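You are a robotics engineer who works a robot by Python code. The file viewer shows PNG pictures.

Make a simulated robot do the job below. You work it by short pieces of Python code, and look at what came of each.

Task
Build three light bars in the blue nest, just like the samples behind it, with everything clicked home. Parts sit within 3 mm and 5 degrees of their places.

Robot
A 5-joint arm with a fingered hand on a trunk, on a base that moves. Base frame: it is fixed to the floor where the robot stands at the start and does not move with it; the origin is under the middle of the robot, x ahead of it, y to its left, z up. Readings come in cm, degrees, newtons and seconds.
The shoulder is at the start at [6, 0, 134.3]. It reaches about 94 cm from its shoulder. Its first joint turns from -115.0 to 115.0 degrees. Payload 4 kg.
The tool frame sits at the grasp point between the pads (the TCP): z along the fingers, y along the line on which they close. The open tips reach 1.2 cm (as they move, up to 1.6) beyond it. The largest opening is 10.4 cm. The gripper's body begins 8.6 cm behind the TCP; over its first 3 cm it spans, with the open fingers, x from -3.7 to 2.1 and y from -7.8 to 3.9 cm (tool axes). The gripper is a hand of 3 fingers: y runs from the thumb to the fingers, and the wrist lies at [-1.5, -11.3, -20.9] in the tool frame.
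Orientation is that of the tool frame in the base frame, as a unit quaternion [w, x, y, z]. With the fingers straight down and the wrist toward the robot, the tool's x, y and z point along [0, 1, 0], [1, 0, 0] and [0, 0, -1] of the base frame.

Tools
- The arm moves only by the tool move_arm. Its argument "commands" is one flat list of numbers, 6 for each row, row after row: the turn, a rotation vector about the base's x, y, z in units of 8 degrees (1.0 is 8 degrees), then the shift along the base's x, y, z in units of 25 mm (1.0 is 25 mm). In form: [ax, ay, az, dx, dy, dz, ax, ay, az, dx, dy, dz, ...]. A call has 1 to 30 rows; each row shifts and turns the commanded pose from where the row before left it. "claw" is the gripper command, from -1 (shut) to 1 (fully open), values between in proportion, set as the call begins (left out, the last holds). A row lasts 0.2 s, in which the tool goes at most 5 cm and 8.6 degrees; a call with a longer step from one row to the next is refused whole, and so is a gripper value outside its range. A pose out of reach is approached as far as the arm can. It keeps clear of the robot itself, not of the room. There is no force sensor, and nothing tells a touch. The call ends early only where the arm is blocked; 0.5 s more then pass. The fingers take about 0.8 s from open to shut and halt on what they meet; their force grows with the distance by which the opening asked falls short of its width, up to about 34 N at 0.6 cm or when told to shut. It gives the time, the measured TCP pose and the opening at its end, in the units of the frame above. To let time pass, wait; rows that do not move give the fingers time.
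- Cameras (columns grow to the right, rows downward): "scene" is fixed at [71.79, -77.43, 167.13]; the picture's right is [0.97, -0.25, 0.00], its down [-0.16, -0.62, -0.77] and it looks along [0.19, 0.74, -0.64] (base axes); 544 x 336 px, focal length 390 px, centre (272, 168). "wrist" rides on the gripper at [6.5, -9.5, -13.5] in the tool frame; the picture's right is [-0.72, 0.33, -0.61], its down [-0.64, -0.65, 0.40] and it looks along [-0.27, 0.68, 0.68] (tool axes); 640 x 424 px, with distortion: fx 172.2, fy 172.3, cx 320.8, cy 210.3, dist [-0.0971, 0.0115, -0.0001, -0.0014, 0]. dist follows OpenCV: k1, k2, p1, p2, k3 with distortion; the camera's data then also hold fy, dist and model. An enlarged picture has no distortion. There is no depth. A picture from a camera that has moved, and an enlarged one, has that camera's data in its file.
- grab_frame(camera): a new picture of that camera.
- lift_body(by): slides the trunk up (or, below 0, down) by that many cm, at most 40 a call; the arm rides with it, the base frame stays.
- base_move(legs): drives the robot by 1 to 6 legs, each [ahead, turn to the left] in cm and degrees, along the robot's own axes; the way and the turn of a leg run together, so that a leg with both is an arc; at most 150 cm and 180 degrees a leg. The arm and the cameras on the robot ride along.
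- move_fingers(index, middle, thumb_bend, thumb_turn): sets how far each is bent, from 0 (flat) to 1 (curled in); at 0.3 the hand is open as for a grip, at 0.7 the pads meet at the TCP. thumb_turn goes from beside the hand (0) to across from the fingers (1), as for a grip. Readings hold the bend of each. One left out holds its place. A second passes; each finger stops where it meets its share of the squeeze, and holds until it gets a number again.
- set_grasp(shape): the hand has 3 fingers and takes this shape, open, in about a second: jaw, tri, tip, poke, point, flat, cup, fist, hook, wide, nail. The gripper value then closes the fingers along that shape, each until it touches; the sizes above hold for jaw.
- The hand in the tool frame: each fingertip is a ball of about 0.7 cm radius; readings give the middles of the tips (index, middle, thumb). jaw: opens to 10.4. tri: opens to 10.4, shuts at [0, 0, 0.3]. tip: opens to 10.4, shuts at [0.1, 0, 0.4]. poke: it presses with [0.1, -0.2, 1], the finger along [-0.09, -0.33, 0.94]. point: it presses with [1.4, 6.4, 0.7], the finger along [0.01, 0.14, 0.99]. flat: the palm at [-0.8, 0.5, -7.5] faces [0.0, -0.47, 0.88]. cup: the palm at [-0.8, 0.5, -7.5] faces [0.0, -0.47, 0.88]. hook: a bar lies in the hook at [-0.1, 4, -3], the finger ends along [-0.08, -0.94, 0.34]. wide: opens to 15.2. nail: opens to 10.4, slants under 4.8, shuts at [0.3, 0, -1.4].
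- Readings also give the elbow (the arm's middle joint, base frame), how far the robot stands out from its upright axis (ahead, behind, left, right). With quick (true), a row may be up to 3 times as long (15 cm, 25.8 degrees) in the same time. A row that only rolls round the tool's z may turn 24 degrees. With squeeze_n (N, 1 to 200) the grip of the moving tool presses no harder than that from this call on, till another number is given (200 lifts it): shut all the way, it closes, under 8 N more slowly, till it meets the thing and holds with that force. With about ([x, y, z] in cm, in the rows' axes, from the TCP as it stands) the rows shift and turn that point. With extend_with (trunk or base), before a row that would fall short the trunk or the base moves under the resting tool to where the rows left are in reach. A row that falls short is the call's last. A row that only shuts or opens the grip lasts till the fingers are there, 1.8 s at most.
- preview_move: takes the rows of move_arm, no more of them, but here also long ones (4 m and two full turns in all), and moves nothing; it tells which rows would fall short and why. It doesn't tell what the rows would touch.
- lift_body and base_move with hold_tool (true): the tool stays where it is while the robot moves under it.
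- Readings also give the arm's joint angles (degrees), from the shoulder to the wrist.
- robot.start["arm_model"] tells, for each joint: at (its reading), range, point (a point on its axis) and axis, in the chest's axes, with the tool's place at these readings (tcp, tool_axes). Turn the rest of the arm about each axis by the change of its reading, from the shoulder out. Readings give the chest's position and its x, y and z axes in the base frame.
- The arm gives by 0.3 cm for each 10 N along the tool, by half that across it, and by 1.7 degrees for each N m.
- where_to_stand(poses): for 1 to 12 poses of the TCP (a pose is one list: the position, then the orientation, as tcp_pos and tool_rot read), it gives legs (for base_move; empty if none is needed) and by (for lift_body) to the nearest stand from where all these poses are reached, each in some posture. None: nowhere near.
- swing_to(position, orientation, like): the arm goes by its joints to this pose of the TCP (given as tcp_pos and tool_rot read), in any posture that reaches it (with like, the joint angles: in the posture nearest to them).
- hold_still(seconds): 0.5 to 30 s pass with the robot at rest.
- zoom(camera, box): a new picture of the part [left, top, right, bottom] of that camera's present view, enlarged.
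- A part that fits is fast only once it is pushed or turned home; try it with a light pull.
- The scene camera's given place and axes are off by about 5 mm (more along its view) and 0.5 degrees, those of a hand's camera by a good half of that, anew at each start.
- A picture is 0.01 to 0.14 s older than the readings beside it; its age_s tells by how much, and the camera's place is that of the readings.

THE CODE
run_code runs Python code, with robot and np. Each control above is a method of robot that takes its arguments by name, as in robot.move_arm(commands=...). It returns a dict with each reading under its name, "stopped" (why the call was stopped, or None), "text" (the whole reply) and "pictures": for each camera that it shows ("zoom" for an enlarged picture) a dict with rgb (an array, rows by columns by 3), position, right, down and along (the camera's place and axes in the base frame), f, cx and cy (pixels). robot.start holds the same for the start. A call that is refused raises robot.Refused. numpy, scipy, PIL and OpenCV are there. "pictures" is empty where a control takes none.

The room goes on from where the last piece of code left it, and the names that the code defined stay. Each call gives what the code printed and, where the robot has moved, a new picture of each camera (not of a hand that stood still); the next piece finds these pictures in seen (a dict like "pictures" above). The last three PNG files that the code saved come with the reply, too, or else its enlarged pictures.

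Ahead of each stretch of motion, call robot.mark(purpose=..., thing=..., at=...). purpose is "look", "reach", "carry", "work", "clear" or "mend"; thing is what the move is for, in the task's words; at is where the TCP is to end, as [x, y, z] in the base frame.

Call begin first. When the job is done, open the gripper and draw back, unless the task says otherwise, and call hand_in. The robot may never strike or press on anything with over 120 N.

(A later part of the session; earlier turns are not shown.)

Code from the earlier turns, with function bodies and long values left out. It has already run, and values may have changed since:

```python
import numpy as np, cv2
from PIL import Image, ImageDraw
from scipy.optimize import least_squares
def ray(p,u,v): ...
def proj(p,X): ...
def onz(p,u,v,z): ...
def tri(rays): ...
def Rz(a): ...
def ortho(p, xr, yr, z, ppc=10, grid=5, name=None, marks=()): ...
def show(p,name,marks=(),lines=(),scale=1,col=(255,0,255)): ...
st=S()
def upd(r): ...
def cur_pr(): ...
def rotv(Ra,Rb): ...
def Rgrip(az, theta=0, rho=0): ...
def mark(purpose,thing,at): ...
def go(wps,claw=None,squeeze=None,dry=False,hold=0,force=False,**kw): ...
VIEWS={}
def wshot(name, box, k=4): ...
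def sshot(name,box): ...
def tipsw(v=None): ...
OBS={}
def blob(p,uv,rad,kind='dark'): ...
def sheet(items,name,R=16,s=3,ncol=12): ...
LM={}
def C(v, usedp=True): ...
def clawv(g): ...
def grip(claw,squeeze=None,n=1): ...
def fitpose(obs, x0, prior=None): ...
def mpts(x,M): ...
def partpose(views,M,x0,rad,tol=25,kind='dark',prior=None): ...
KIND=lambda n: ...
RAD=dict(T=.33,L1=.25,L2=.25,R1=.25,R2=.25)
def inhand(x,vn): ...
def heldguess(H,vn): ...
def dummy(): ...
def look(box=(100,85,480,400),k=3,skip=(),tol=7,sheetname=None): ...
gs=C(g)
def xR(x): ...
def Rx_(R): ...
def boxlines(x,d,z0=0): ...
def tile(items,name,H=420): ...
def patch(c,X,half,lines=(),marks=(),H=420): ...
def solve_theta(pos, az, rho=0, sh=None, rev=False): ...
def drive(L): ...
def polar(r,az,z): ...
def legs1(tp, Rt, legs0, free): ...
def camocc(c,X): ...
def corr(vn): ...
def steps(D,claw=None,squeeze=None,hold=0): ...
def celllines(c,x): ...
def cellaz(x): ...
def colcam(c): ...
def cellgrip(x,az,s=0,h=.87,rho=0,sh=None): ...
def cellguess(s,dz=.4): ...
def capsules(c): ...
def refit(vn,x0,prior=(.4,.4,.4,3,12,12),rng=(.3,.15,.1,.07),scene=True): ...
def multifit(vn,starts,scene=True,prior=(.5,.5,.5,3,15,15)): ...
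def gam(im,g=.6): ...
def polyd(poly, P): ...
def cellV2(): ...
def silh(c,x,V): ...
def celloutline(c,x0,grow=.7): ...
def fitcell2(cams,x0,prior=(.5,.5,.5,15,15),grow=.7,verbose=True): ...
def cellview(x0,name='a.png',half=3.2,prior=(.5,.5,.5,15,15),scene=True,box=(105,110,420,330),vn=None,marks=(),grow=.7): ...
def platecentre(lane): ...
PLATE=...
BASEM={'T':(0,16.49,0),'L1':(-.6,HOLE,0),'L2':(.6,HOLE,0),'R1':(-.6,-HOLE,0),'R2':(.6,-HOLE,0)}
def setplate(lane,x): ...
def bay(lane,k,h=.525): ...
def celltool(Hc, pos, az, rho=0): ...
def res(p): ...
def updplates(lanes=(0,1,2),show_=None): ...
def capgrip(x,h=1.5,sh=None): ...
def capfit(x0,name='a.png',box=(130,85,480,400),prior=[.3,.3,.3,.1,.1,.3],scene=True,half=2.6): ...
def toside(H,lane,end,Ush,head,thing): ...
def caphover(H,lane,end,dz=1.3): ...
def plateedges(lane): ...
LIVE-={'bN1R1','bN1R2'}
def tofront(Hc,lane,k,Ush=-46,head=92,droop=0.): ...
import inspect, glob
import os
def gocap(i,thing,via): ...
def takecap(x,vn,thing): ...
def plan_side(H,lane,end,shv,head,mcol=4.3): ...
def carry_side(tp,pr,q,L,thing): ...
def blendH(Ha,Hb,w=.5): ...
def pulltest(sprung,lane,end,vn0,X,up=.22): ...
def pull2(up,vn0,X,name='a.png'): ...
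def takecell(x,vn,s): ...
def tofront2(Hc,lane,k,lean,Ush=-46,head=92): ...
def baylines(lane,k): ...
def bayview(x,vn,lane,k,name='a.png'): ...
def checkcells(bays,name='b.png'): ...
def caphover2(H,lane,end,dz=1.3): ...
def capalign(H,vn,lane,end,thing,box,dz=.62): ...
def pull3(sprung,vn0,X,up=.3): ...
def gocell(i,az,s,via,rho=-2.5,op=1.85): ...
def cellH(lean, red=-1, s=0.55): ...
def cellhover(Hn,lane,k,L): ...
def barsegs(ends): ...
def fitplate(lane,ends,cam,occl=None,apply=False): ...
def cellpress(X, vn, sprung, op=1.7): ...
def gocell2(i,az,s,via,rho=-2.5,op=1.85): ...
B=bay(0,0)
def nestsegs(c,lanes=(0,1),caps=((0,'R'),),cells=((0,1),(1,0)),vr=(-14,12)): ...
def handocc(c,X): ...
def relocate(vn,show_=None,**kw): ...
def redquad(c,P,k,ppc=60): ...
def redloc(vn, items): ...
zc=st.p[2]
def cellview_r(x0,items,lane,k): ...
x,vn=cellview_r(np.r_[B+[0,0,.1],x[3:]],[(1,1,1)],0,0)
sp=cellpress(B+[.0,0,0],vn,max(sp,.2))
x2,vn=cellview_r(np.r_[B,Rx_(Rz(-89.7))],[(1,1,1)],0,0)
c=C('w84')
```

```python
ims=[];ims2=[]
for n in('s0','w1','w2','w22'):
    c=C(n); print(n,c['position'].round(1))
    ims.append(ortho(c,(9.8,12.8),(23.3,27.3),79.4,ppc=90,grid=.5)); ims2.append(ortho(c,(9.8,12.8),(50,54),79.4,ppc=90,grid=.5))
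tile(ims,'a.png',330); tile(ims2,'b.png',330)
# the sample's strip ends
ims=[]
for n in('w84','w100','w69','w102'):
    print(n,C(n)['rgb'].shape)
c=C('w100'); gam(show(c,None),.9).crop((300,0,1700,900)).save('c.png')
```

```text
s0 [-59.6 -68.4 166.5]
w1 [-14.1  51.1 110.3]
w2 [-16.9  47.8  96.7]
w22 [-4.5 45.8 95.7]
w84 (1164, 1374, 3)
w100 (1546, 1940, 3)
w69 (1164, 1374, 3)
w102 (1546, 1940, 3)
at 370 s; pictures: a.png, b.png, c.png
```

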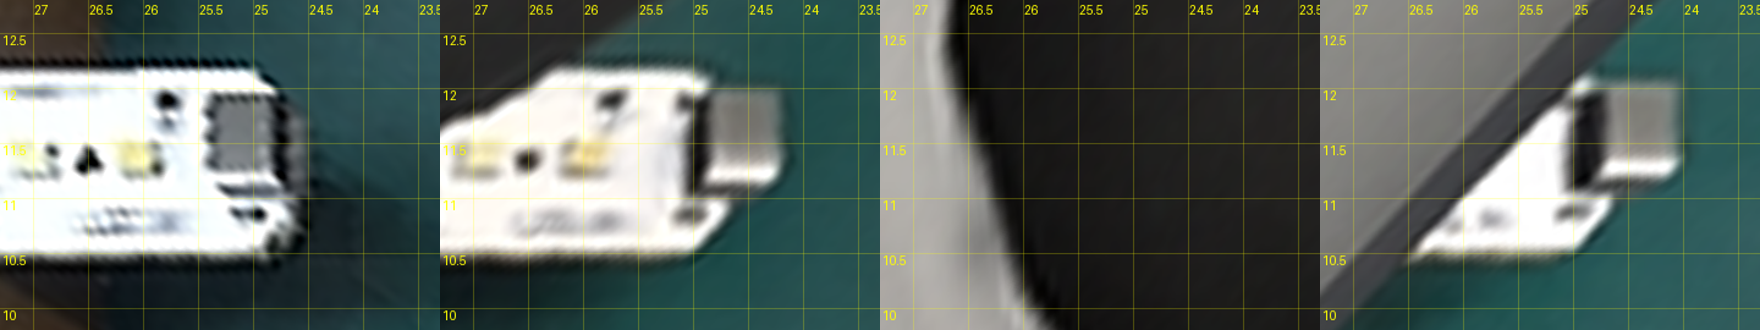

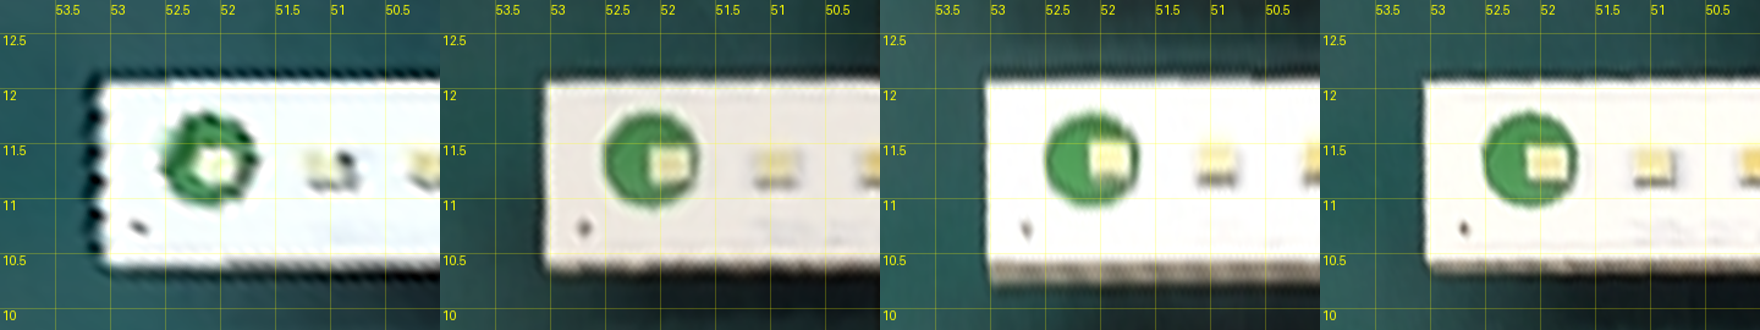

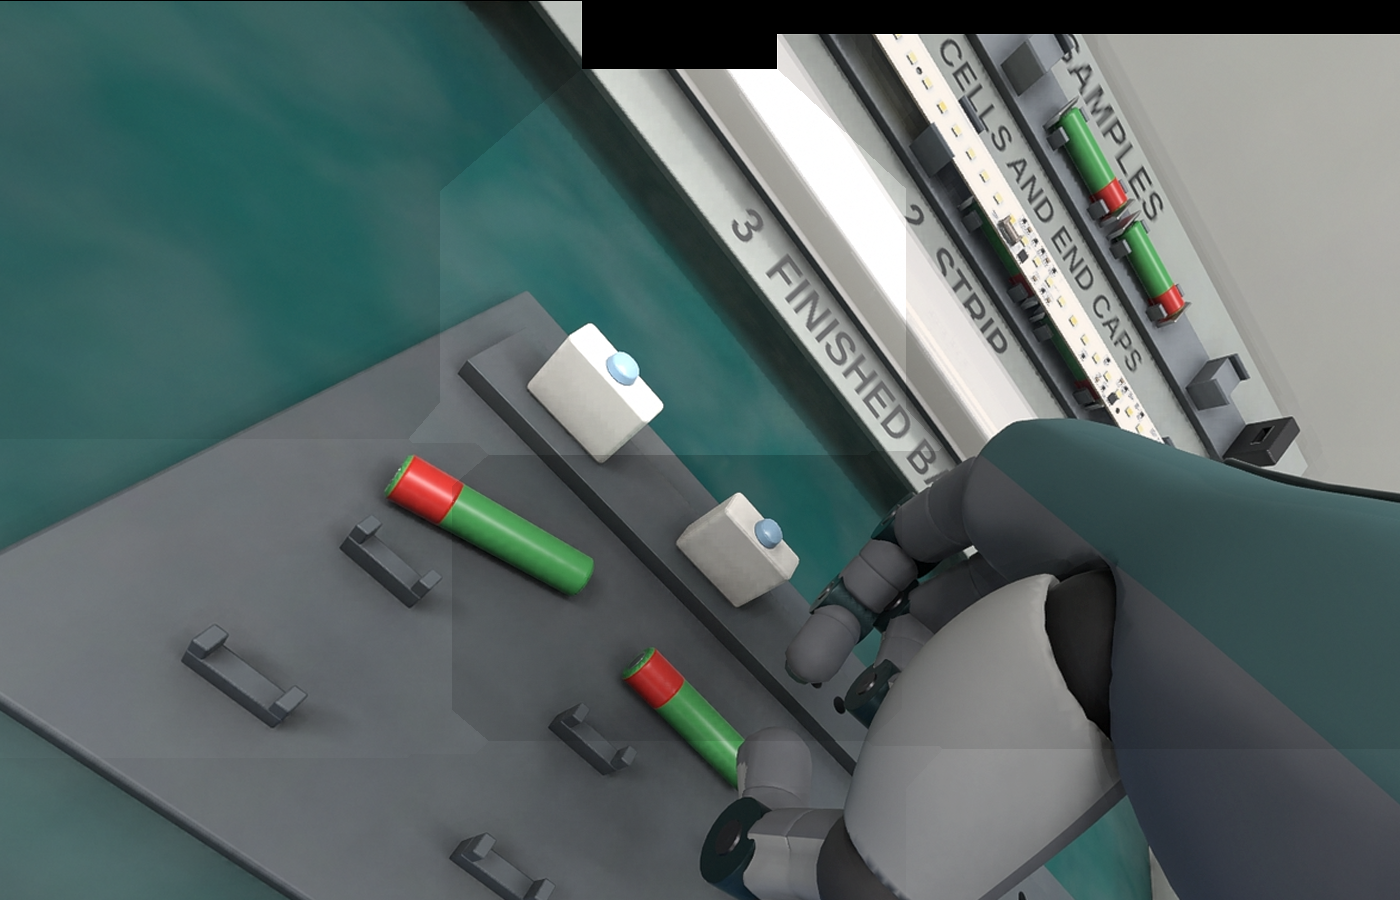

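```python
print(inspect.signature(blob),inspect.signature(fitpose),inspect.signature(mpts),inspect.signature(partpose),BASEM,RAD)
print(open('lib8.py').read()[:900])
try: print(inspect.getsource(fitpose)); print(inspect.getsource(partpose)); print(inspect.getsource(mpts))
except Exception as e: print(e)
STRIP=[np.array([7.31,38.76,79.40,0,0,.2]),np.array([11.31,38.78,79.40,0,0,.2]),np.array([15.32,38.81,79.40,0,0,.2])]
guess={'G':(.075,13.31,0),'A':(.02,7.87,0),'B':(0,-12.28,0),'C1':(-.46,.32,.05),'C2':(-.45,-6.88,.05)}
SRAD={'G':.42,'A':.13,'B':.13,'C1':.24,'C2':.24}
it=[]; SM={}
for n,g in guess.items():
    pts=[]
    for i in range(3):
        X=STRIP[i][:3]+xR(STRIP[i])@np.array(g); rays=[]
        for v in('s0','w1','w2','w22','w21','w11'):
            c=C(v); d=(X-c['position'])@c['along']; uv=proj(c,X)
            if d<3 or not(20<uv[0]<c['rgb'].shape[1]-20 and 20<uv[1]<c['rgb'].shape[0]-20): continue
            r=blob(c,uv,max(3,c['f']/d*SRAD[n]),KIND('g0') if n=='G' else KIND('b1'))
            if r is not None and np.hypot(*(r-uv))<c['f']/d*.15+1: rays.append(ray(c,*r)); it.append((c,r,n+str(i)+v))
        if len(rays)>=2: Y,e=tri(rays); pts.append((Y-STRIP[i][:3])@xR(STRIP[i])); print(n,i,len(rays),pts[-1],max(e))
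    SM[n]=np.mean(pts,0) if pts else np.array(g)
sheet(it,'a.png')
```

```text
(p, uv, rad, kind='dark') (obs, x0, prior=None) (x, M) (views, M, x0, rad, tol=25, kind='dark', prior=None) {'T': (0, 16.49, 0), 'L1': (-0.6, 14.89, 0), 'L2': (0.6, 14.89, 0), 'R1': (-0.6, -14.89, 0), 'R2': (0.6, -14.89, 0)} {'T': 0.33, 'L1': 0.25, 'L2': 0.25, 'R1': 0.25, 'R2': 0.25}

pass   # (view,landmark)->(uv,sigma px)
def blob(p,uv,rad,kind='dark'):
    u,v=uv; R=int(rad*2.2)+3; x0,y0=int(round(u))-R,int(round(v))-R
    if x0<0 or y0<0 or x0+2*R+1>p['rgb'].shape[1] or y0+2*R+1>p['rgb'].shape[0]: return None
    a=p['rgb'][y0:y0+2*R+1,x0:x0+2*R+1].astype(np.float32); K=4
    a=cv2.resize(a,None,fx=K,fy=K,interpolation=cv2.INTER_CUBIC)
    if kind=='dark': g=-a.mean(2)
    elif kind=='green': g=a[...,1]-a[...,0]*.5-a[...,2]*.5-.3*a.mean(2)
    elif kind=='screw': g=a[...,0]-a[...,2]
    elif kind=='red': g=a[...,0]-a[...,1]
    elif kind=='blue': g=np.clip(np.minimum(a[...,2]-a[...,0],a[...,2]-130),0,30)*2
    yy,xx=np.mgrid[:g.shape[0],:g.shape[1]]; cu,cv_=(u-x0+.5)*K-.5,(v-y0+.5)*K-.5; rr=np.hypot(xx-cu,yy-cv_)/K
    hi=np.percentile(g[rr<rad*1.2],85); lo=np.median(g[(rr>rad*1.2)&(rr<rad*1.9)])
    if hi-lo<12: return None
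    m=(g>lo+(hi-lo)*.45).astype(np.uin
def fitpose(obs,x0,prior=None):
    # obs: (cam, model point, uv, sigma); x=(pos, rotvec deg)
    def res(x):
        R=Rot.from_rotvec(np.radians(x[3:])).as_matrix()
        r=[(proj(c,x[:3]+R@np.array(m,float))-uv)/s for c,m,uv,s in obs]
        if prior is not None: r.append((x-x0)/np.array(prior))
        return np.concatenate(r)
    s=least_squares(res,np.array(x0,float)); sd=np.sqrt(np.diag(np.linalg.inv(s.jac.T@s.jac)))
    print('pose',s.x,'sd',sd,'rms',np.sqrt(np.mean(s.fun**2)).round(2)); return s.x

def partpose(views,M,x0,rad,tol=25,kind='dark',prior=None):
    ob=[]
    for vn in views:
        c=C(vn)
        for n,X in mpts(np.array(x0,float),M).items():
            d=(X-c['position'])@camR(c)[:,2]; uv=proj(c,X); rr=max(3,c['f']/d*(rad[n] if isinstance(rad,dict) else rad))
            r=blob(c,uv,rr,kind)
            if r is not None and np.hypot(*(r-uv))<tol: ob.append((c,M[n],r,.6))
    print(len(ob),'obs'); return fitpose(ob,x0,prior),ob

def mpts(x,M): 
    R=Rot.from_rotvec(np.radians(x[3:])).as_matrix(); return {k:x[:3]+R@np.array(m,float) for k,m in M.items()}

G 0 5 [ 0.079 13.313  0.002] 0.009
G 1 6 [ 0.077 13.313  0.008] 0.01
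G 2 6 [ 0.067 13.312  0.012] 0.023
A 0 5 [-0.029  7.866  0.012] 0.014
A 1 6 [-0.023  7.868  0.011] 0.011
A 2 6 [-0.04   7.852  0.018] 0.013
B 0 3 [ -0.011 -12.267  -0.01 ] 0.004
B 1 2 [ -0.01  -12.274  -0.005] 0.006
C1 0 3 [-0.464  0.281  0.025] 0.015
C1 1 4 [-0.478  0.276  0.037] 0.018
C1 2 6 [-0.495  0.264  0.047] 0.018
at 370 s; pictures: a.png
```

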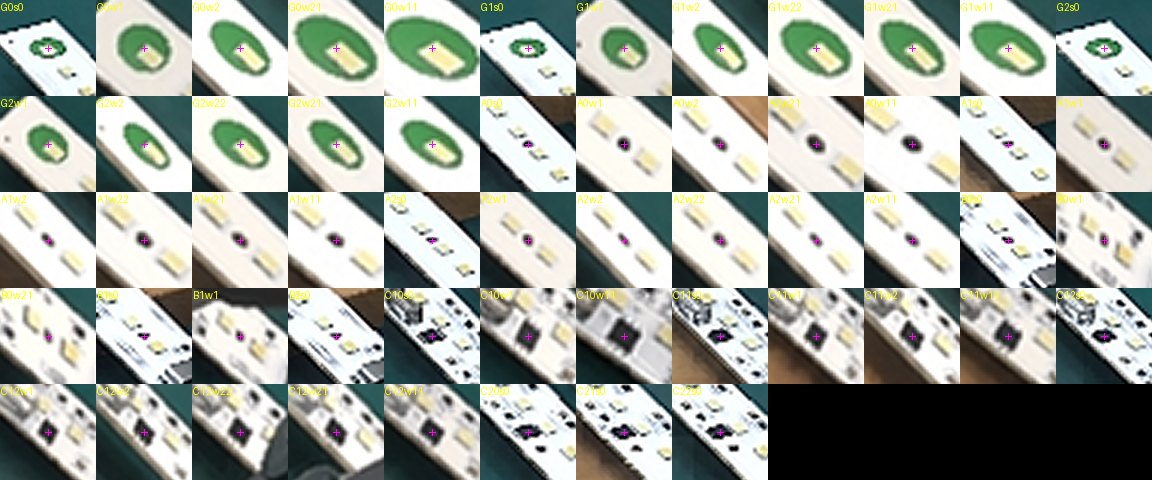

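```python
c=C('s0'); X=STRIP[1][:3]+xR(STRIP[1])@np.array([-.45,-6.88,.04]); r=blob(c,proj(c,X),5); SM['C2']=(onz(c,*r,79.44)-STRIP[1][:3])@xR(STRIP[1]); print(SM)
SD=np.array([1.6,28.5,.16])
def stripgrip(x,y=.8,h=.33,sh=None):
    P=x[:3]+xR(x)@[-.02,y,h]; th,R,pr,e=solve_theta(P,x[5],sh=sh); return P,R,pr,th
P,R,pr,th=stripgrip(STRIP[0]); Rt=Rgrip(.2)
L=legs1(P,Rt,[[29,0]],(0,0))
mark('clear','cell',st.p+[0,0,4])
steps([(0,0,.5),(0,0,.5)])
p_,r_=cur_pr()
mark('reach','strip',P)
go([(st.p+[0,0,3],p_,r_,2),(st.p+[2,1.5,6.5],112,128),(np.array([2.5,7,87.5]),70,36),(polar(49.5,1.6,86.5),53,0)],v=4,w=8.3,blend=3,acc=1.2)
drive(L)
upd(robot.set_grasp(shape='jaw'))
P,R,pr,th=stripgrip(STRIP[0]); print(P,pr,th)
go([(P+[0,0,4],*pr),(P+[0,0,2.0],*pr,1.2)],claw=clawv(2.4),squeeze=34,v=1.8,hold=2)
checkcells([(0,0),(0,1)])
```

```text
{'G': array([ 0.074, 13.313,  0.007]), 'A': array([-0.031,  7.862,  0.014]), 'B': array([ -0.011, -12.271,  -0.007]), 'C1': array([-0.479,  0.274,  0.036]), 'C2': array([-0.423, -6.933,  0.04 ])}
legs [[29.32, 0.0]] base [-43.013  31.525  84.73 ] sh [-42.465  37.876 112.331] pr [52.999 -0.01 ] ik (array([ 84.534,  43.966, 122.11 , -23.078,  -0.01 ]), np.float64(40.14963718651086)) margins [np.float64(16.3), np.float64(66.2), np.float64(5.9)]
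steps: tcp [-6.531  0.078 79.88 ] moved [0.006 0.029 0.12 ] asked [0. 0. 1.] gap 0.0 None t 371.0
go 26 rows: tcp [ 4.321  9.968 86.47 ] err [-0.063 -0.152 -0.03 ] [ 0.206 -0.267 -0.082] gap 0.0 stop None
["joints allow a turn about the tool's z of: [0.0, 0.0]"]
drive: base [-43.135  32.425  85.13 ] err [-0.072  0.887  0.3  ] sh [-42.418  37.926 112.412] t 379.1 None []
[ 7.287 39.56  79.73 ] [52.999 -0.115] 0.06293055810480094
go 4 rows: tcp [ 7.111 39.573 81.79 ] err [-0.176  0.013  0.06 ] [ 0.13  -0.088 -0.117] gap 2.7 stop None
["joints allow a turn about the tool's z of: [0.0, 0.0]"]
(0, 0) [-0.036  0.075  0.123] [-88.883   0.124]
(0, 1) [-0.05   0.115  0.084] [-89.29   -0.082]
at 382 s; pictures: scene, wrist, b.png
```

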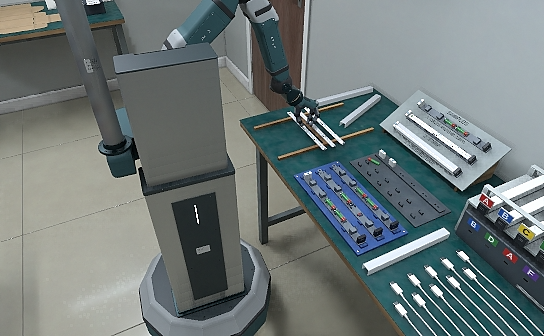

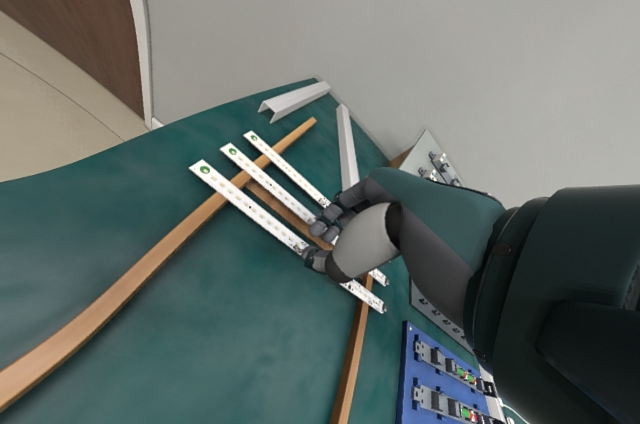

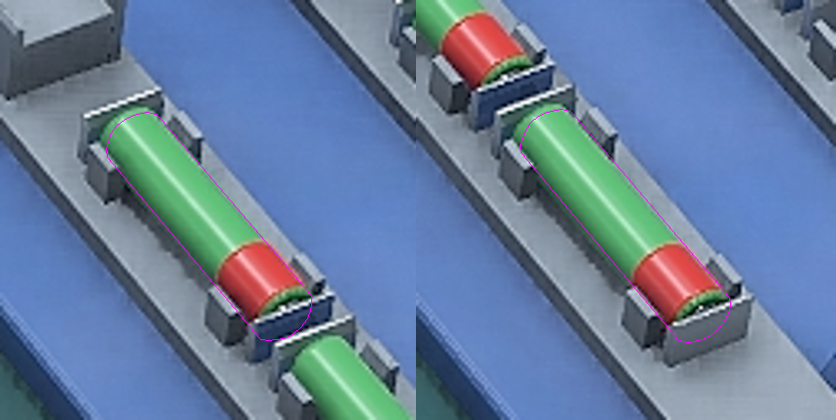

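```python
for i in range(3):
    for n in('A','B'): LM['bS%d%s'%(i,n)]=STRIP[i][:3]+xR(STRIP[i])@SM[n]
    LIVE.add('bS%dA'%i)
def plates_now(lanes,ends):
    c=C(sshot('sp',[290,150,420,260])); out={}
    for l in lanes:
        x=fitplate(l,ends[l],c); out[l]=x
    return out
o=plates_now((0,1,2),{0:'RL',1:'R',2:'R'}); fitplate(0,'R',C('sp')); fitplate(0,'L',C('sp')); updplates((1,2))
SB=(150,100,430,350); SKIP=['c0','c1','n1','n2']
vn=look(SB,k=4,skip=SKIP,tol=10); c=C(vn); print([n for v,n in OBS if v==vn],corr(vn))
gam(show(c,None,[LM[n] for v,n in OBS if v==vn]+list(tipsw(c)),boxlines(np.r_[STRIP[0][:3]-[0.02,0,.16],STRIP[0][3:]],SD)),.9).save('a.png')
print((tipsw(c)-STRIP[0][:3])@xR(STRIP[0]))
```

```text
0 [-0.02   0.123  0.     0.    -0.    -0.097]
1 [-0.02   0.01   0.     0.    -0.    -0.008]
2 [-0.003  0.017  0.     0.    -0.     0.015]
0 [-0.024  0.118  0.     0.    -0.    -0.074]
0 [-0.023  0.16   0.     0.    -0.    -0.148]
plate 1 3 pose [-0.572 -1.179 79.532  0.     0.     0.26 ] sd [0.039 0.018 0.003 0.01  0.02  0.138] rms 0.05
   shift [-0.    -0.001  0.     0.     0.    -0.003]
plate 2 3 pose [ 5.22  -1.168 79.53   0.     0.     0.218] sd [0.04  0.019 0.003 0.01  0.02  0.138] rms 0.05
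   shift [ 0.003 -0.003  0.     0.     0.    -0.003]
locate w108 8 pts dp [ 0.117  0.08  -0.019  0.1   -0.06   0.001] sd [0.011 0.009 0.014] rms 0.3
['bN2L2', 'bN2T', 'bS0A', 'bS1A', 'bS2A', 'g0', 'g1', 'g2'] [0.019 0.004 0.054]
[[ 1.395  1.445  2.199]
 [ 1.851 -0.295  2.135]
 [-1.577  0.951  2.442]]
at 382 s; pictures: a.png
```

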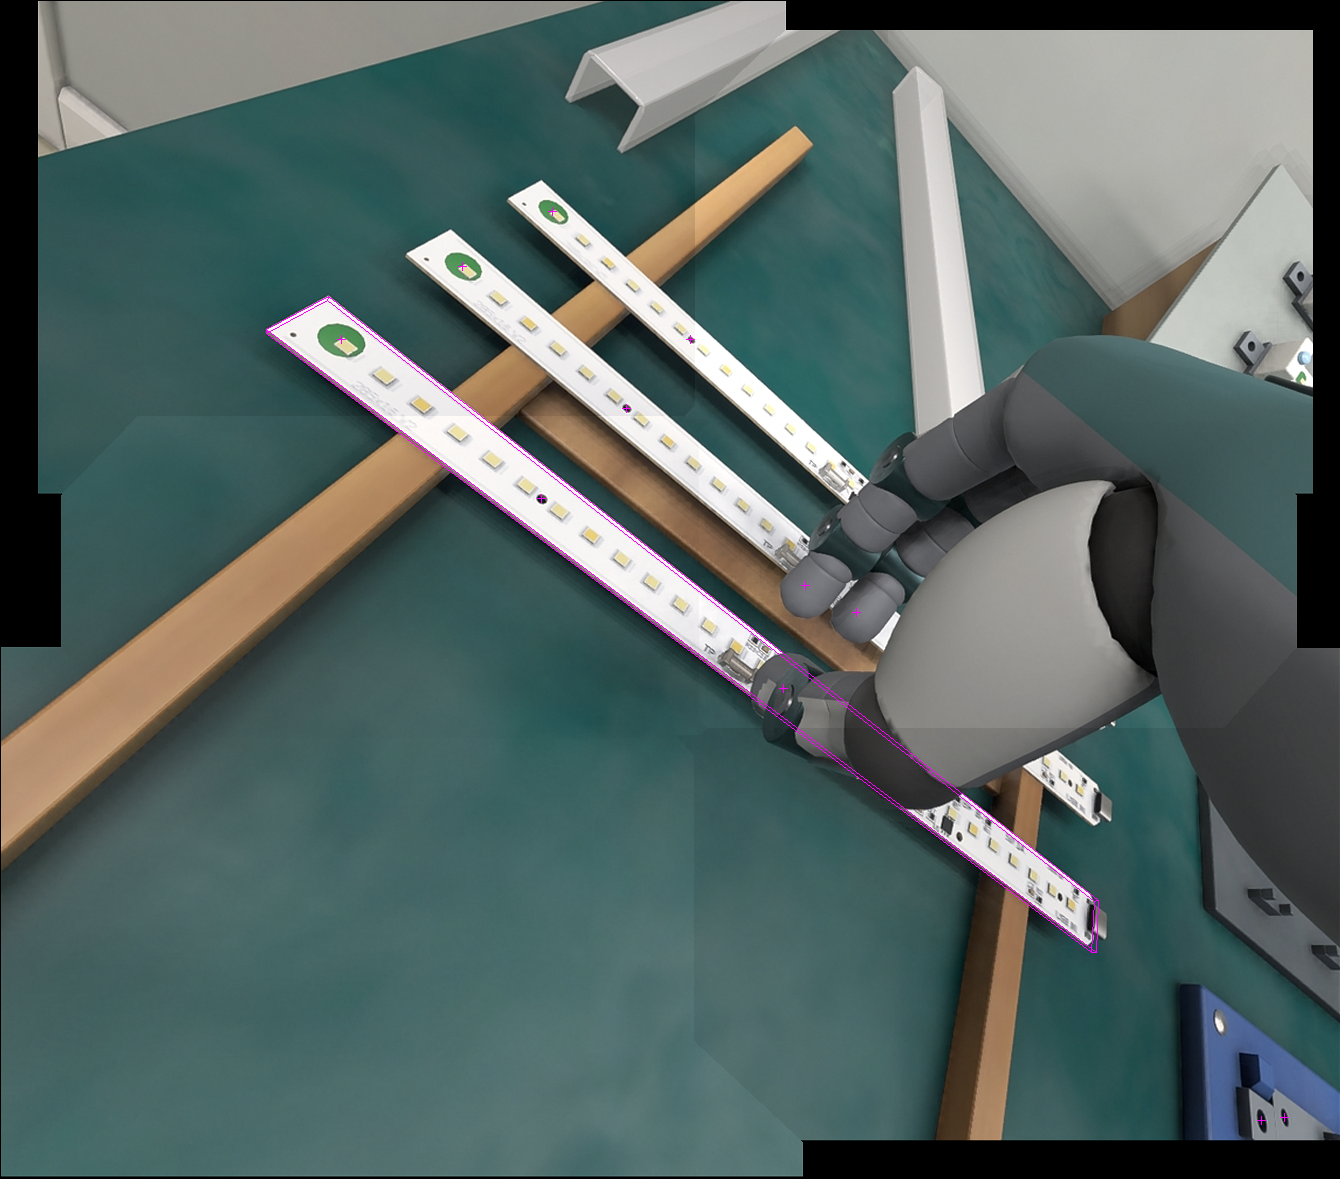

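```python
P0=PLATE[0].copy(); P0[:2]+=[-.012,.108]; P0[5]-=.09; setplate(0,P0)
d=P-c['tp']; print(d)
steps([(d[0]*.6,d[1]*.6,d[2]*.35),(d[0]*.4,d[1]*.4,d[2]*.3),(0,0,d[2]*.2),(0,0,d[2]*.15)],hold=1)
vn=look(SB,k=4,skip=SKIP,tol=10); c=C(vn); print(c['tp']-P,st.gap); print((tipsw(c)-STRIP[0][:3])@xR(STRIP[0]))
wshot(vn+'h',[270,195,376,285],6)['pose']=vn; u,v=proj(gs,st.p); sshot('s'+vn,[int(u)-44,int(v)-27,int(u)+44,int(v)+27])
tile([gam(patch(c_,P+[0,0,0],3.5,H=560),.85) for c_ in(C(vn+'h'),C('s'+vn))],'a.png',560)
```

```text
[ 0.157 -0.017 -2.114]
steps: tcp [ 7.47  39.583 79.77 ] moved [ 0.359  0.01  -2.02 ] asked [ 0.157 -0.017 -2.114] gap 2.15 None t 383.1
locate w109 6 pts dp [ 0.146  0.001  0.058  0.016 -0.007  0.063] sd [0.018 0.008 0.024] rms 0.34
[ 0.018 -0.026  0.054] 2.15
[[ 1.93   1.33   0.041]
 [ 1.897 -0.36  -0.041]
 [-2.091  0.739  0.097]]
at 383 s; pictures: scene, wrist, a.png
```

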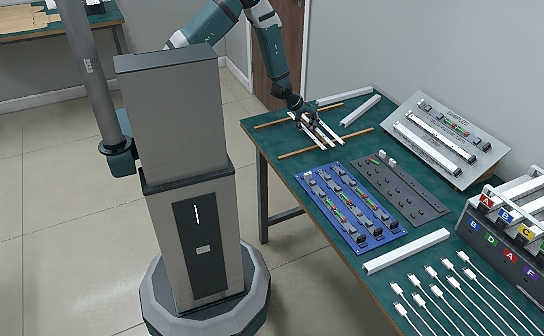

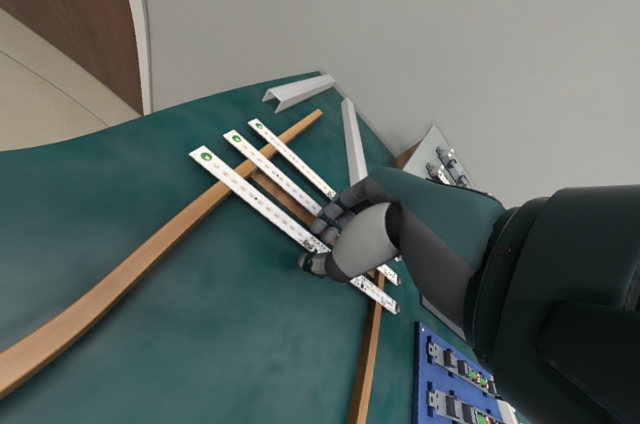

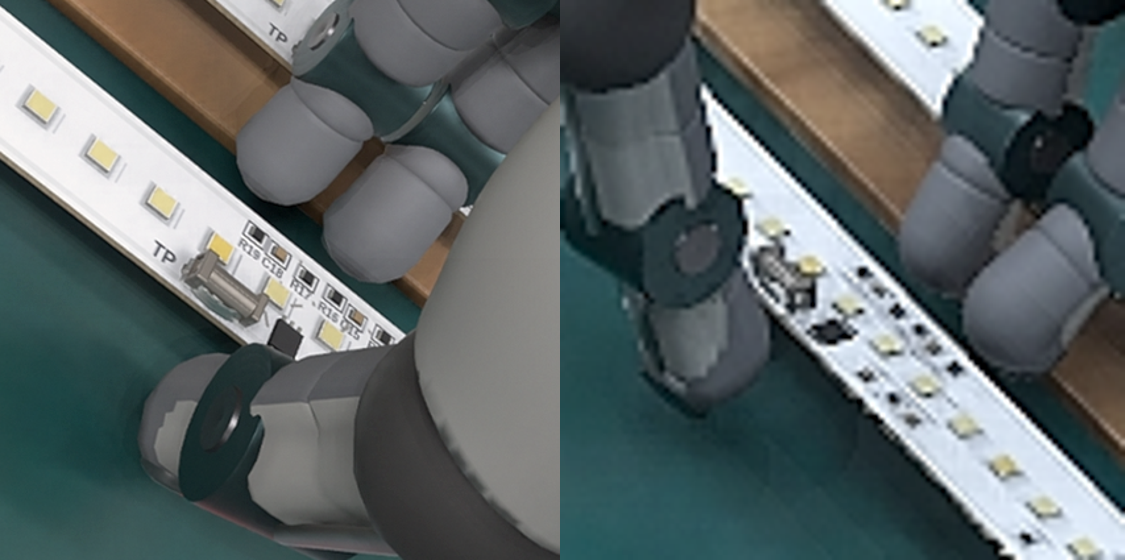

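```python
def stripfit(x0,box=SB,prior=(.3,.3,.3,2,3,2),tol=.45,scene=True,name='a.png',vn=None,extra=()):
    if vn is None:
        vn=look(box,k=4,skip=SKIP,tol=10)
        if scene:
            xg=x0(vn) if callable(x0) else x0; uv=proj(gs,xg[:3]+np.array([[0,16.5,0],[0,-16.5,0]])); l,t=uv.min(0)-12; r,b=uv.max(0)+12
            sshot('s'+vn,[int(l),int(t),int(max(r,l+91)),int(max(b,t+57))])
    x=x0(vn) if callable(x0) else np.array(x0,float); x0=x.copy(); cw=C(vn); cams=[cw]
    if scene: cs=C('s'+vn); cs['tp']=cw['tp']; cs['tR']=cw['tR']; cams.append(cs)
    for it,tl in enumerate((tol,.15)):
        ob=[]; names=[]
        for c in cams:
            for n,X in mpts(x,SM).items():
                if it==0 and n not in('G','A','C2'): continue
                if handocc(c,X) or (c['cam']=='scene' and camocc(c,X)): continue
                pp=c['f']/((X-c['position'])@c['along']); uv=proj(c,X)
                r=blob(c,uv,max(3,pp*SRAD[n]),'green' if n=='G' else 'dark')
                if r is not None and np.hypot(*(r-uv))<pp*tl+1: ob.append((c,SM[n],r,.6 if c['cam']=='wrist' else .5)); names.append(c['cam'][0]+n)
        if ob:
            def res(y):
                R=xR(y); return np.concatenate([(proj(c,y[:3]+R@m)-uv)/s for c,m,uv,s in ob]+[(y-x0)/np.array(prior)])
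            s=least_squares(res,x,loss='soft_l1',f_scale=2); x=s.x
    print('marks',names,'rms',np.sqrt(np.mean(s.fun[:-6]**2)).round(2) if ob else None)
    def segf(c,y):
        sd=1 if (xR(y).T@(c['position']-y[:3]))[0]<0 else -1
        return [(np.array([-.02+sd*.8,-13.5,0]),np.array([-.02+sd*.8,14.2,0])),(np.array([-.02-sd*.8,-13.5,-.15]),np.array([-.02-sd*.8,14.2,-.15]))]
    print('strip',x)
    ims=[]
    for c in cams:
        L=boxlines(np.r_[x[:3]+xR(x)@[-.02,0,-.16],x[3:]],SD)+list(extra)
        for yy in(11.8,-11.8): ims.append(gam(patch(c,x[:3]+xR(x)@[0,yy,-.3],3.6,L,list(mpts(x,SM).values()),H=440),.9))
    tile(ims,name,440)
    print('tips in strip axes',((tipsw(cw)-x[:3])@xR(x)).round(2).tolist(),'gap',st.gap); return x,vn
steps([(0,0,-.1)])
grip(-1,10)
for n in('g0','bS0A'): LIVE.discard(n)
x,vn=stripfit(STRIP[0].copy()); H0=inhand(x,vn); print(x-STRIP[0])
```

```text
steps: tcp [ 7.319 39.542 79.69 ] moved [-0.151 -0.041 -0.08 ] asked [ 0.   0.  -0.1] gap 2.15 None t 383.7
grip: tcp [ 7.321 39.552 79.66 ] gap 0.97 tips [[0.61, 1.33, 0.36], [-1.04, 1.38, 0.39], [0.0, -1.31, 0.26]] None t 384.7
locate w110 4 pts dp [-0.123  0.043  0.076 -0.039 -0.209  0.06 ] sd [0.037 0.015 0.035] rms 2.17
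marks ['wG', 'wA', 'sB', 'sC2'] rms 1.08
strip [ 7.3   38.8   79.463  0.294 -0.386 -1.134]
tips in strip axes [[1.15, 1.36, -0.18], [1.23, -0.29, -0.2], [-1.48, 0.7, -0.07]] gap 0.97
[-0.01   0.04   0.063  0.294 -0.386 -1.334]
at 385 s; pictures: scene, wrist, a.png
```

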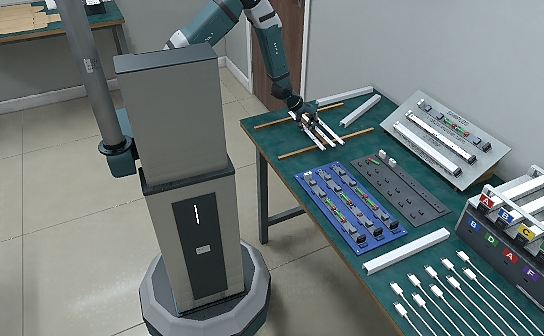

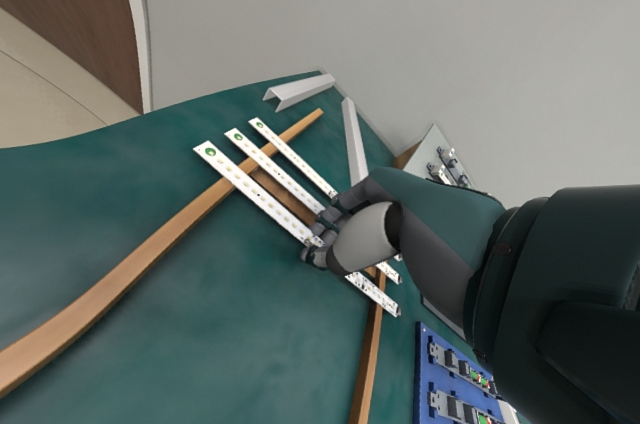

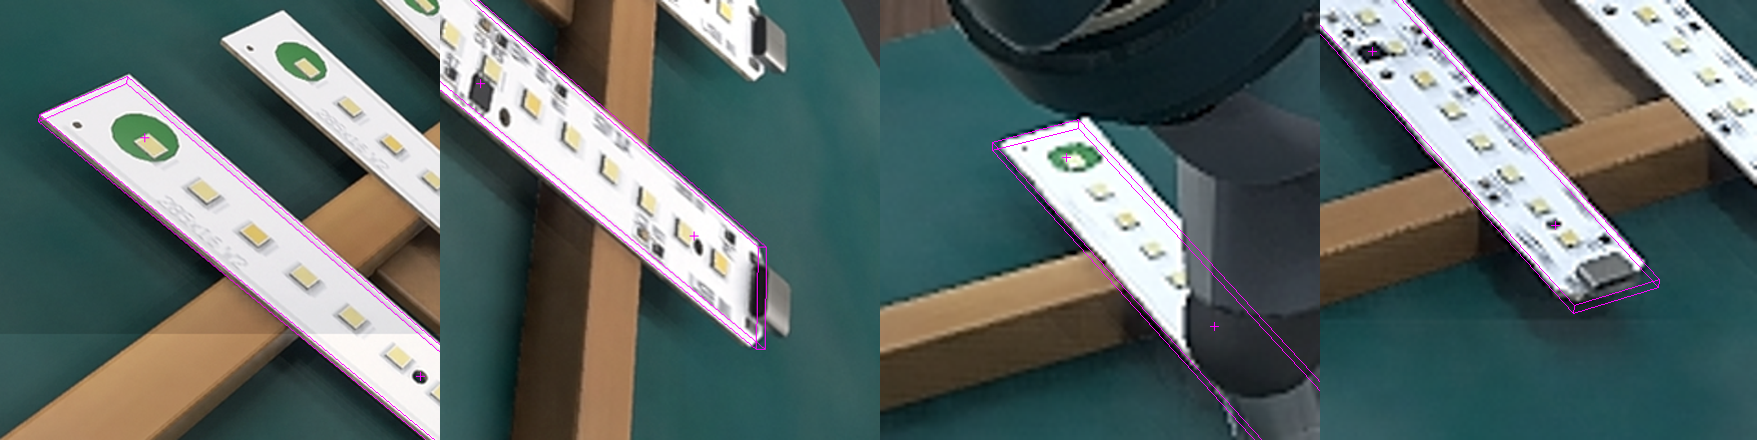

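```python
print([(n,(proj(C(vn),LM[n])-uv).round(1)) for (v,n),(uv,s) in OBS.items() if v==vn])
mark('carry','strip',st.p+[0,0,5])
steps([(0,0,.4),(0,0,.8),(0,0,1.3),(0,0,1.5),(0,0,1.0)],hold=1)
def handocc(c,X): return False
_camocc=camocc
x,vn=stripfit(lambda v: heldguess(H0,v)); H=inhand(x,vn); print(H[0],rotv(H[1],H0[1]))
print([(n,(proj(C(vn),LM[n])-uv).round(1)) for (v,n),(uv,s) in OBS.items() if v==vn])
```

```text
[('bS1A', array([-1.1,  0.8])), ('bS2A', array([ 0.7, -1.3])), ('g1', array([-0.8,  0.9])), ('g2', array([ 1.9, -0.7]))]
steps: tcp [ 7.152 39.575 84.59 ] moved [-0.169  0.023  4.93 ] asked [0. 0. 5.] gap 0.0 None t 386.1
locate w111 5 pts dp [-0.057 -0.043 -0.013 -0.012 -0.094  0.189] sd [0.02  0.02  0.021] rms 2.12
dropped ['g2']
locate w111 4 pts dp [-0.052 -0.034 -0.036 -0.064 -0.021  0.193] sd [0.019 0.018 0.022] rms 0.5
marks ['wC2', 'sB', 'sC2'] rms 0.92
strip [ 7.312 38.749 84.053 -0.153 -0.631  0.174]
tips in strip axes [[0.35, 1.27, 0.0], [0.14, -0.39, -0.0], [-0.55, 0.61, 0.23]] gap 0.0
[-0.74   0.188  0.421] [-0.441 -0.388 -1.175]
[('bN2L2', array([ 0., -0.])), ('bN2T', array([ 0. , -0.2])), ('bS1A', array([0. , 0.6])), ('g1', array([-0.1, -0.2]))]
at 386 s; pictures: scene, wrist, a.png
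```

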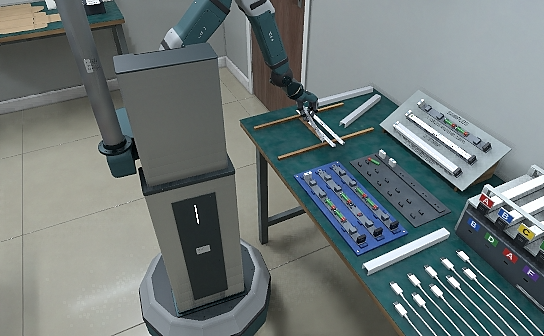

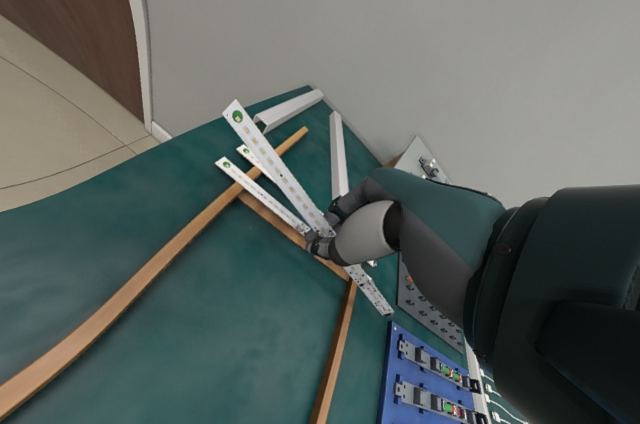

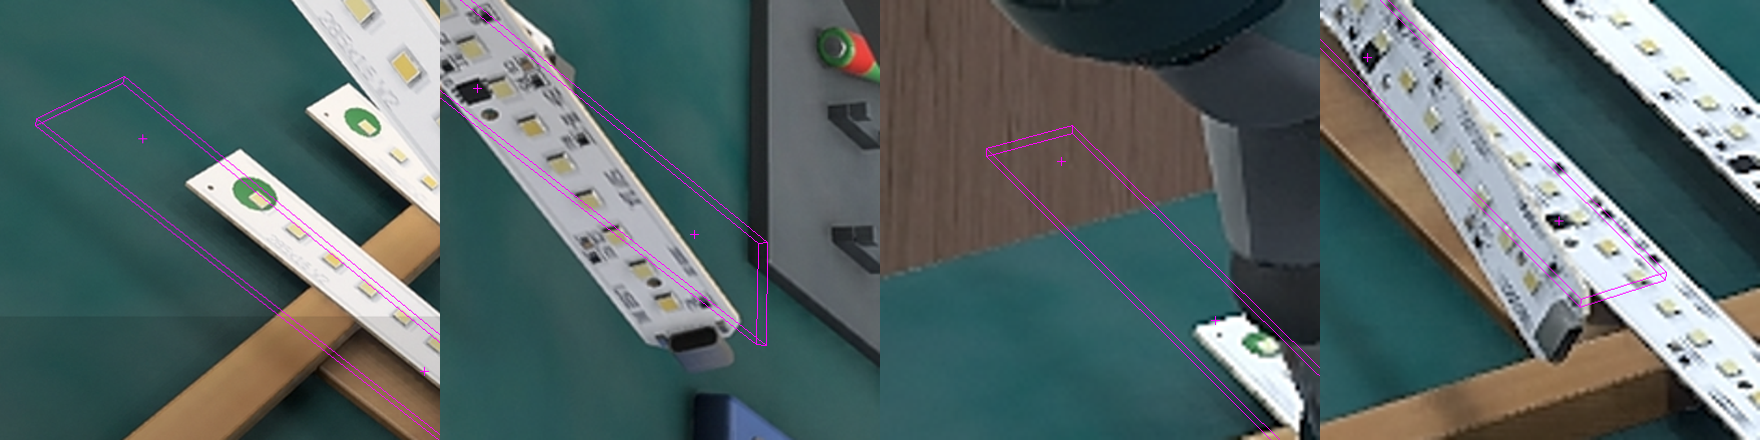

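```python
wshot(vn+'f',[190,70,420,340],4)['pose']=vn; c=C(vn+'f'); gam(show(c,None,tipsw(c)),.85).save('a.png')
cs=C(sshot('sx',[275,75,366,165])); gam(show(cs,None,tipsw(c),scale=2),.85).save('b.png')
wshot(vn+'h',[275,190,381,280],6)['pose']=vn; gam(show(C(vn+'h'),None,scale=1.5),.7).save('c.png'); print(st.tips,st.r['bend'])
```

```text
[[ 0.53  0.54  0.42]
 [-1.13  0.33  0.42]
 [-0.13 -0.36  0.2 ]] [0.7, 0.71, 0.7, 1.0]
at 386 s; pictures: a.png, b.png, c.png
```

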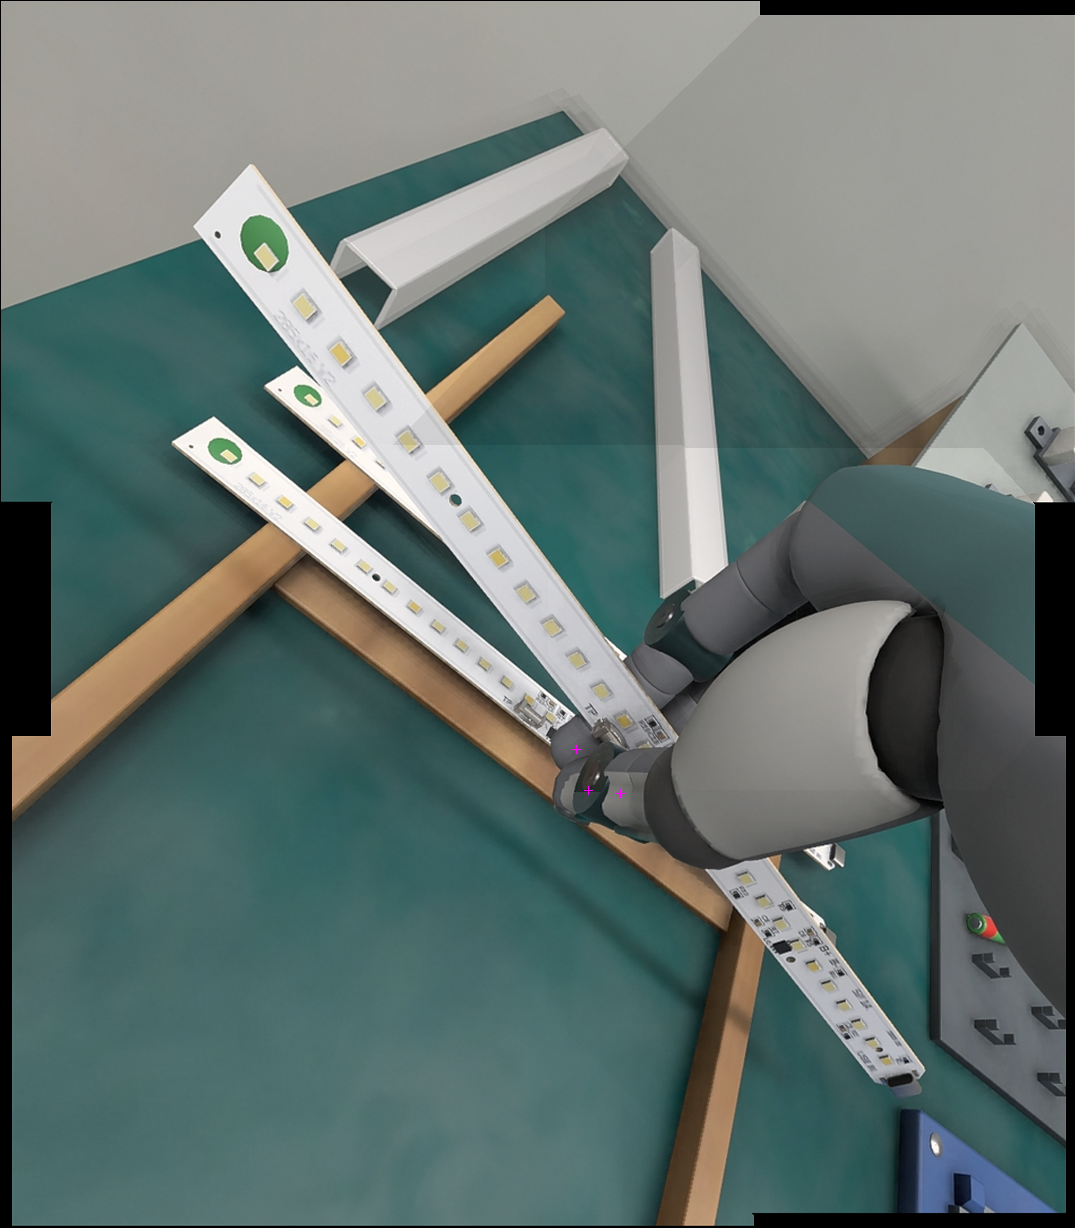

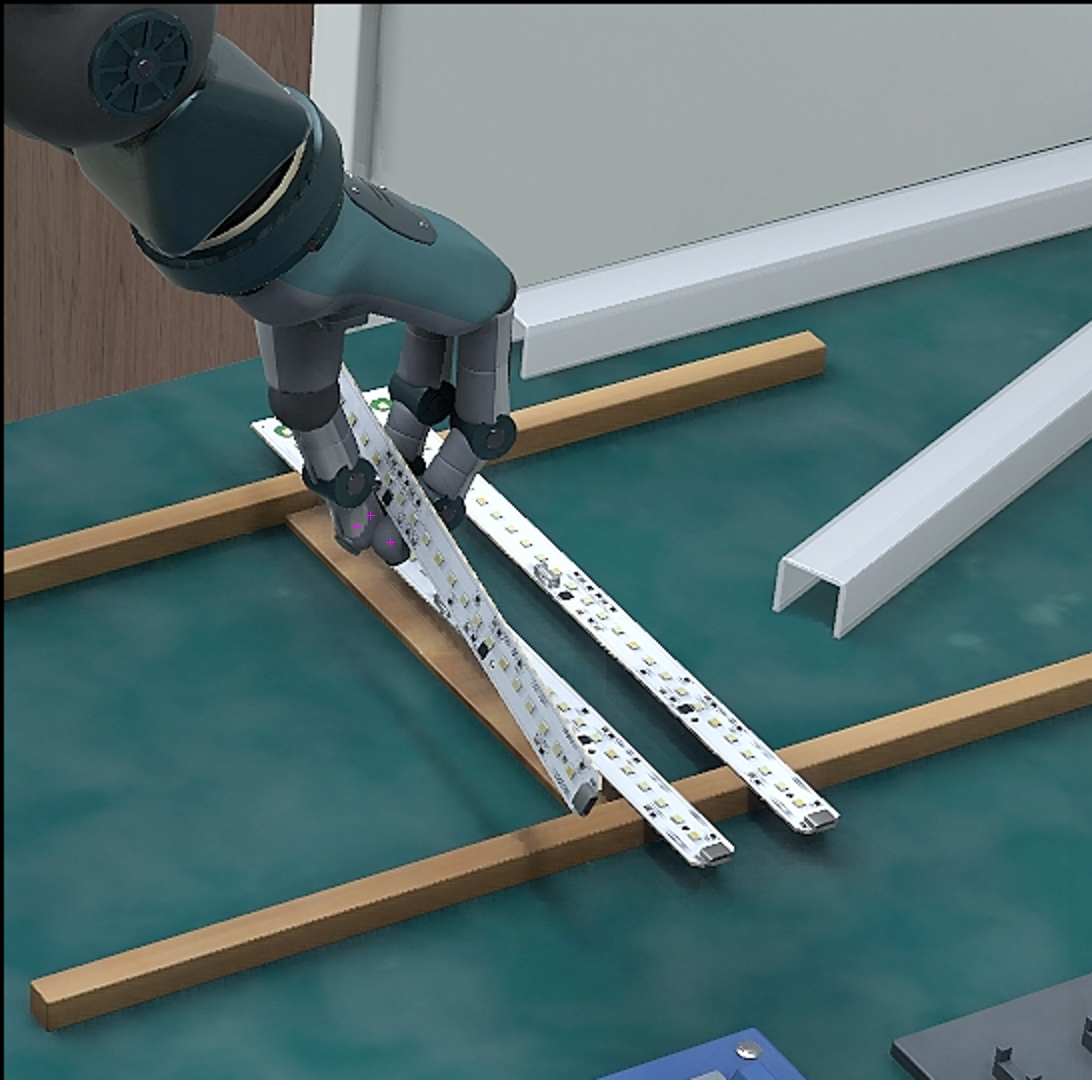

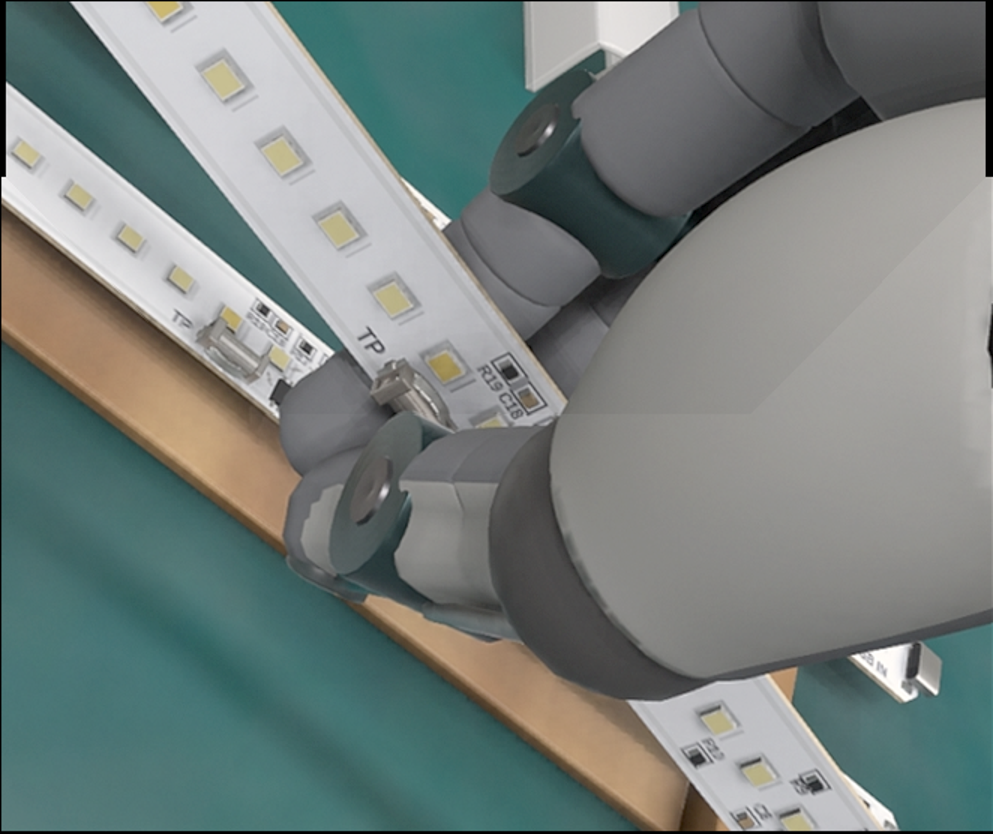

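```python
c=C(vn+'f'); cs=C('sx')
ob=[(c,SM['G'],np.array([265,243.]),1),(c,SM['A'],np.array([455,499.]),1),(c,SM['C2'],np.array([783,947.]),1.5),(c,SM['B'],np.array([879,1049.]),1),
    (c,(.78,14.25,0),np.array([251,166.]),1),(c,(-.82,14.25,0),np.array([194,226.]),1),(cs,SM['C1'],np.array([388,496.])/2,1),(cs,SM['C2'],np.array([485,649.])/2,1)]
xs=fitpose(ob,np.r_[7.5,38.8,85.3,10,-50,0]); R=xR(xs)
print('axis',R[:,1],'across',R[:,0],'normal',R[:,2])
for yy in(14.25,10.3,0,-10.6,-14.25): print(yy,xs[:3]+R@[-.8,yy,-.16],xs[:3]+R@[.8,yy,-.16])
print('tips',tipsw(c)); print(((tipsw(c)-xs[:3])@R).round(2))
# have the other strips moved?
for i in(1,2):
    for n in('B','C2','C1'):
        X=STRIP[i][:3]+xR(STRIP[i])@SM[n]; r=blob(cs,proj(cs,X),3.5); print(i,n,None if r is None else (onz(cs,*r,X[2])-X).round(2))
dummy()
```

```text
pose [  7.651  38.53   85.757   6.384 -70.152 -10.882] sd [0.018 0.017 0.016 0.18  1.403 0.128] rms 0.97
axis [0.085 0.979 0.187] across [ 0.326 -0.204  0.923] normal [-0.941  0.017  0.337]
14.25 [ 8.748 52.637 87.628] [ 9.271 52.31  89.104]
10.3 [ 8.414 48.771 86.89 ] [ 8.936 48.444 88.366]
0 [ 7.541 38.69  84.965] [ 8.063 38.363 86.441]
-10.6 [ 6.643 28.316 82.984] [ 7.165 27.989 84.461]
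-14.25 [ 6.334 24.744 82.302] [ 6.856 24.416 83.779]
tips [[ 7.66  40.02  84.054]
 [ 7.455 38.36  84.054]
 [ 6.761 39.357 84.273]]
[[-1.87  1.14 -0.56]
 [-1.6  -0.5  -0.39]
 [-1.83  0.46  0.35]]
1 B [0.13 0.01 0.  ]
1 C2 [ 0.19 -0.03  0.  ]
1 C1 [ 0.11 -0.15  0.  ]
2 B [-0.01 -0.    0.  ]
2 C2 [-0.01 -0.01  0.  ]
2 C1 [-0.01 -0.    0.  ]
at 386 s; pictures: a.png
```

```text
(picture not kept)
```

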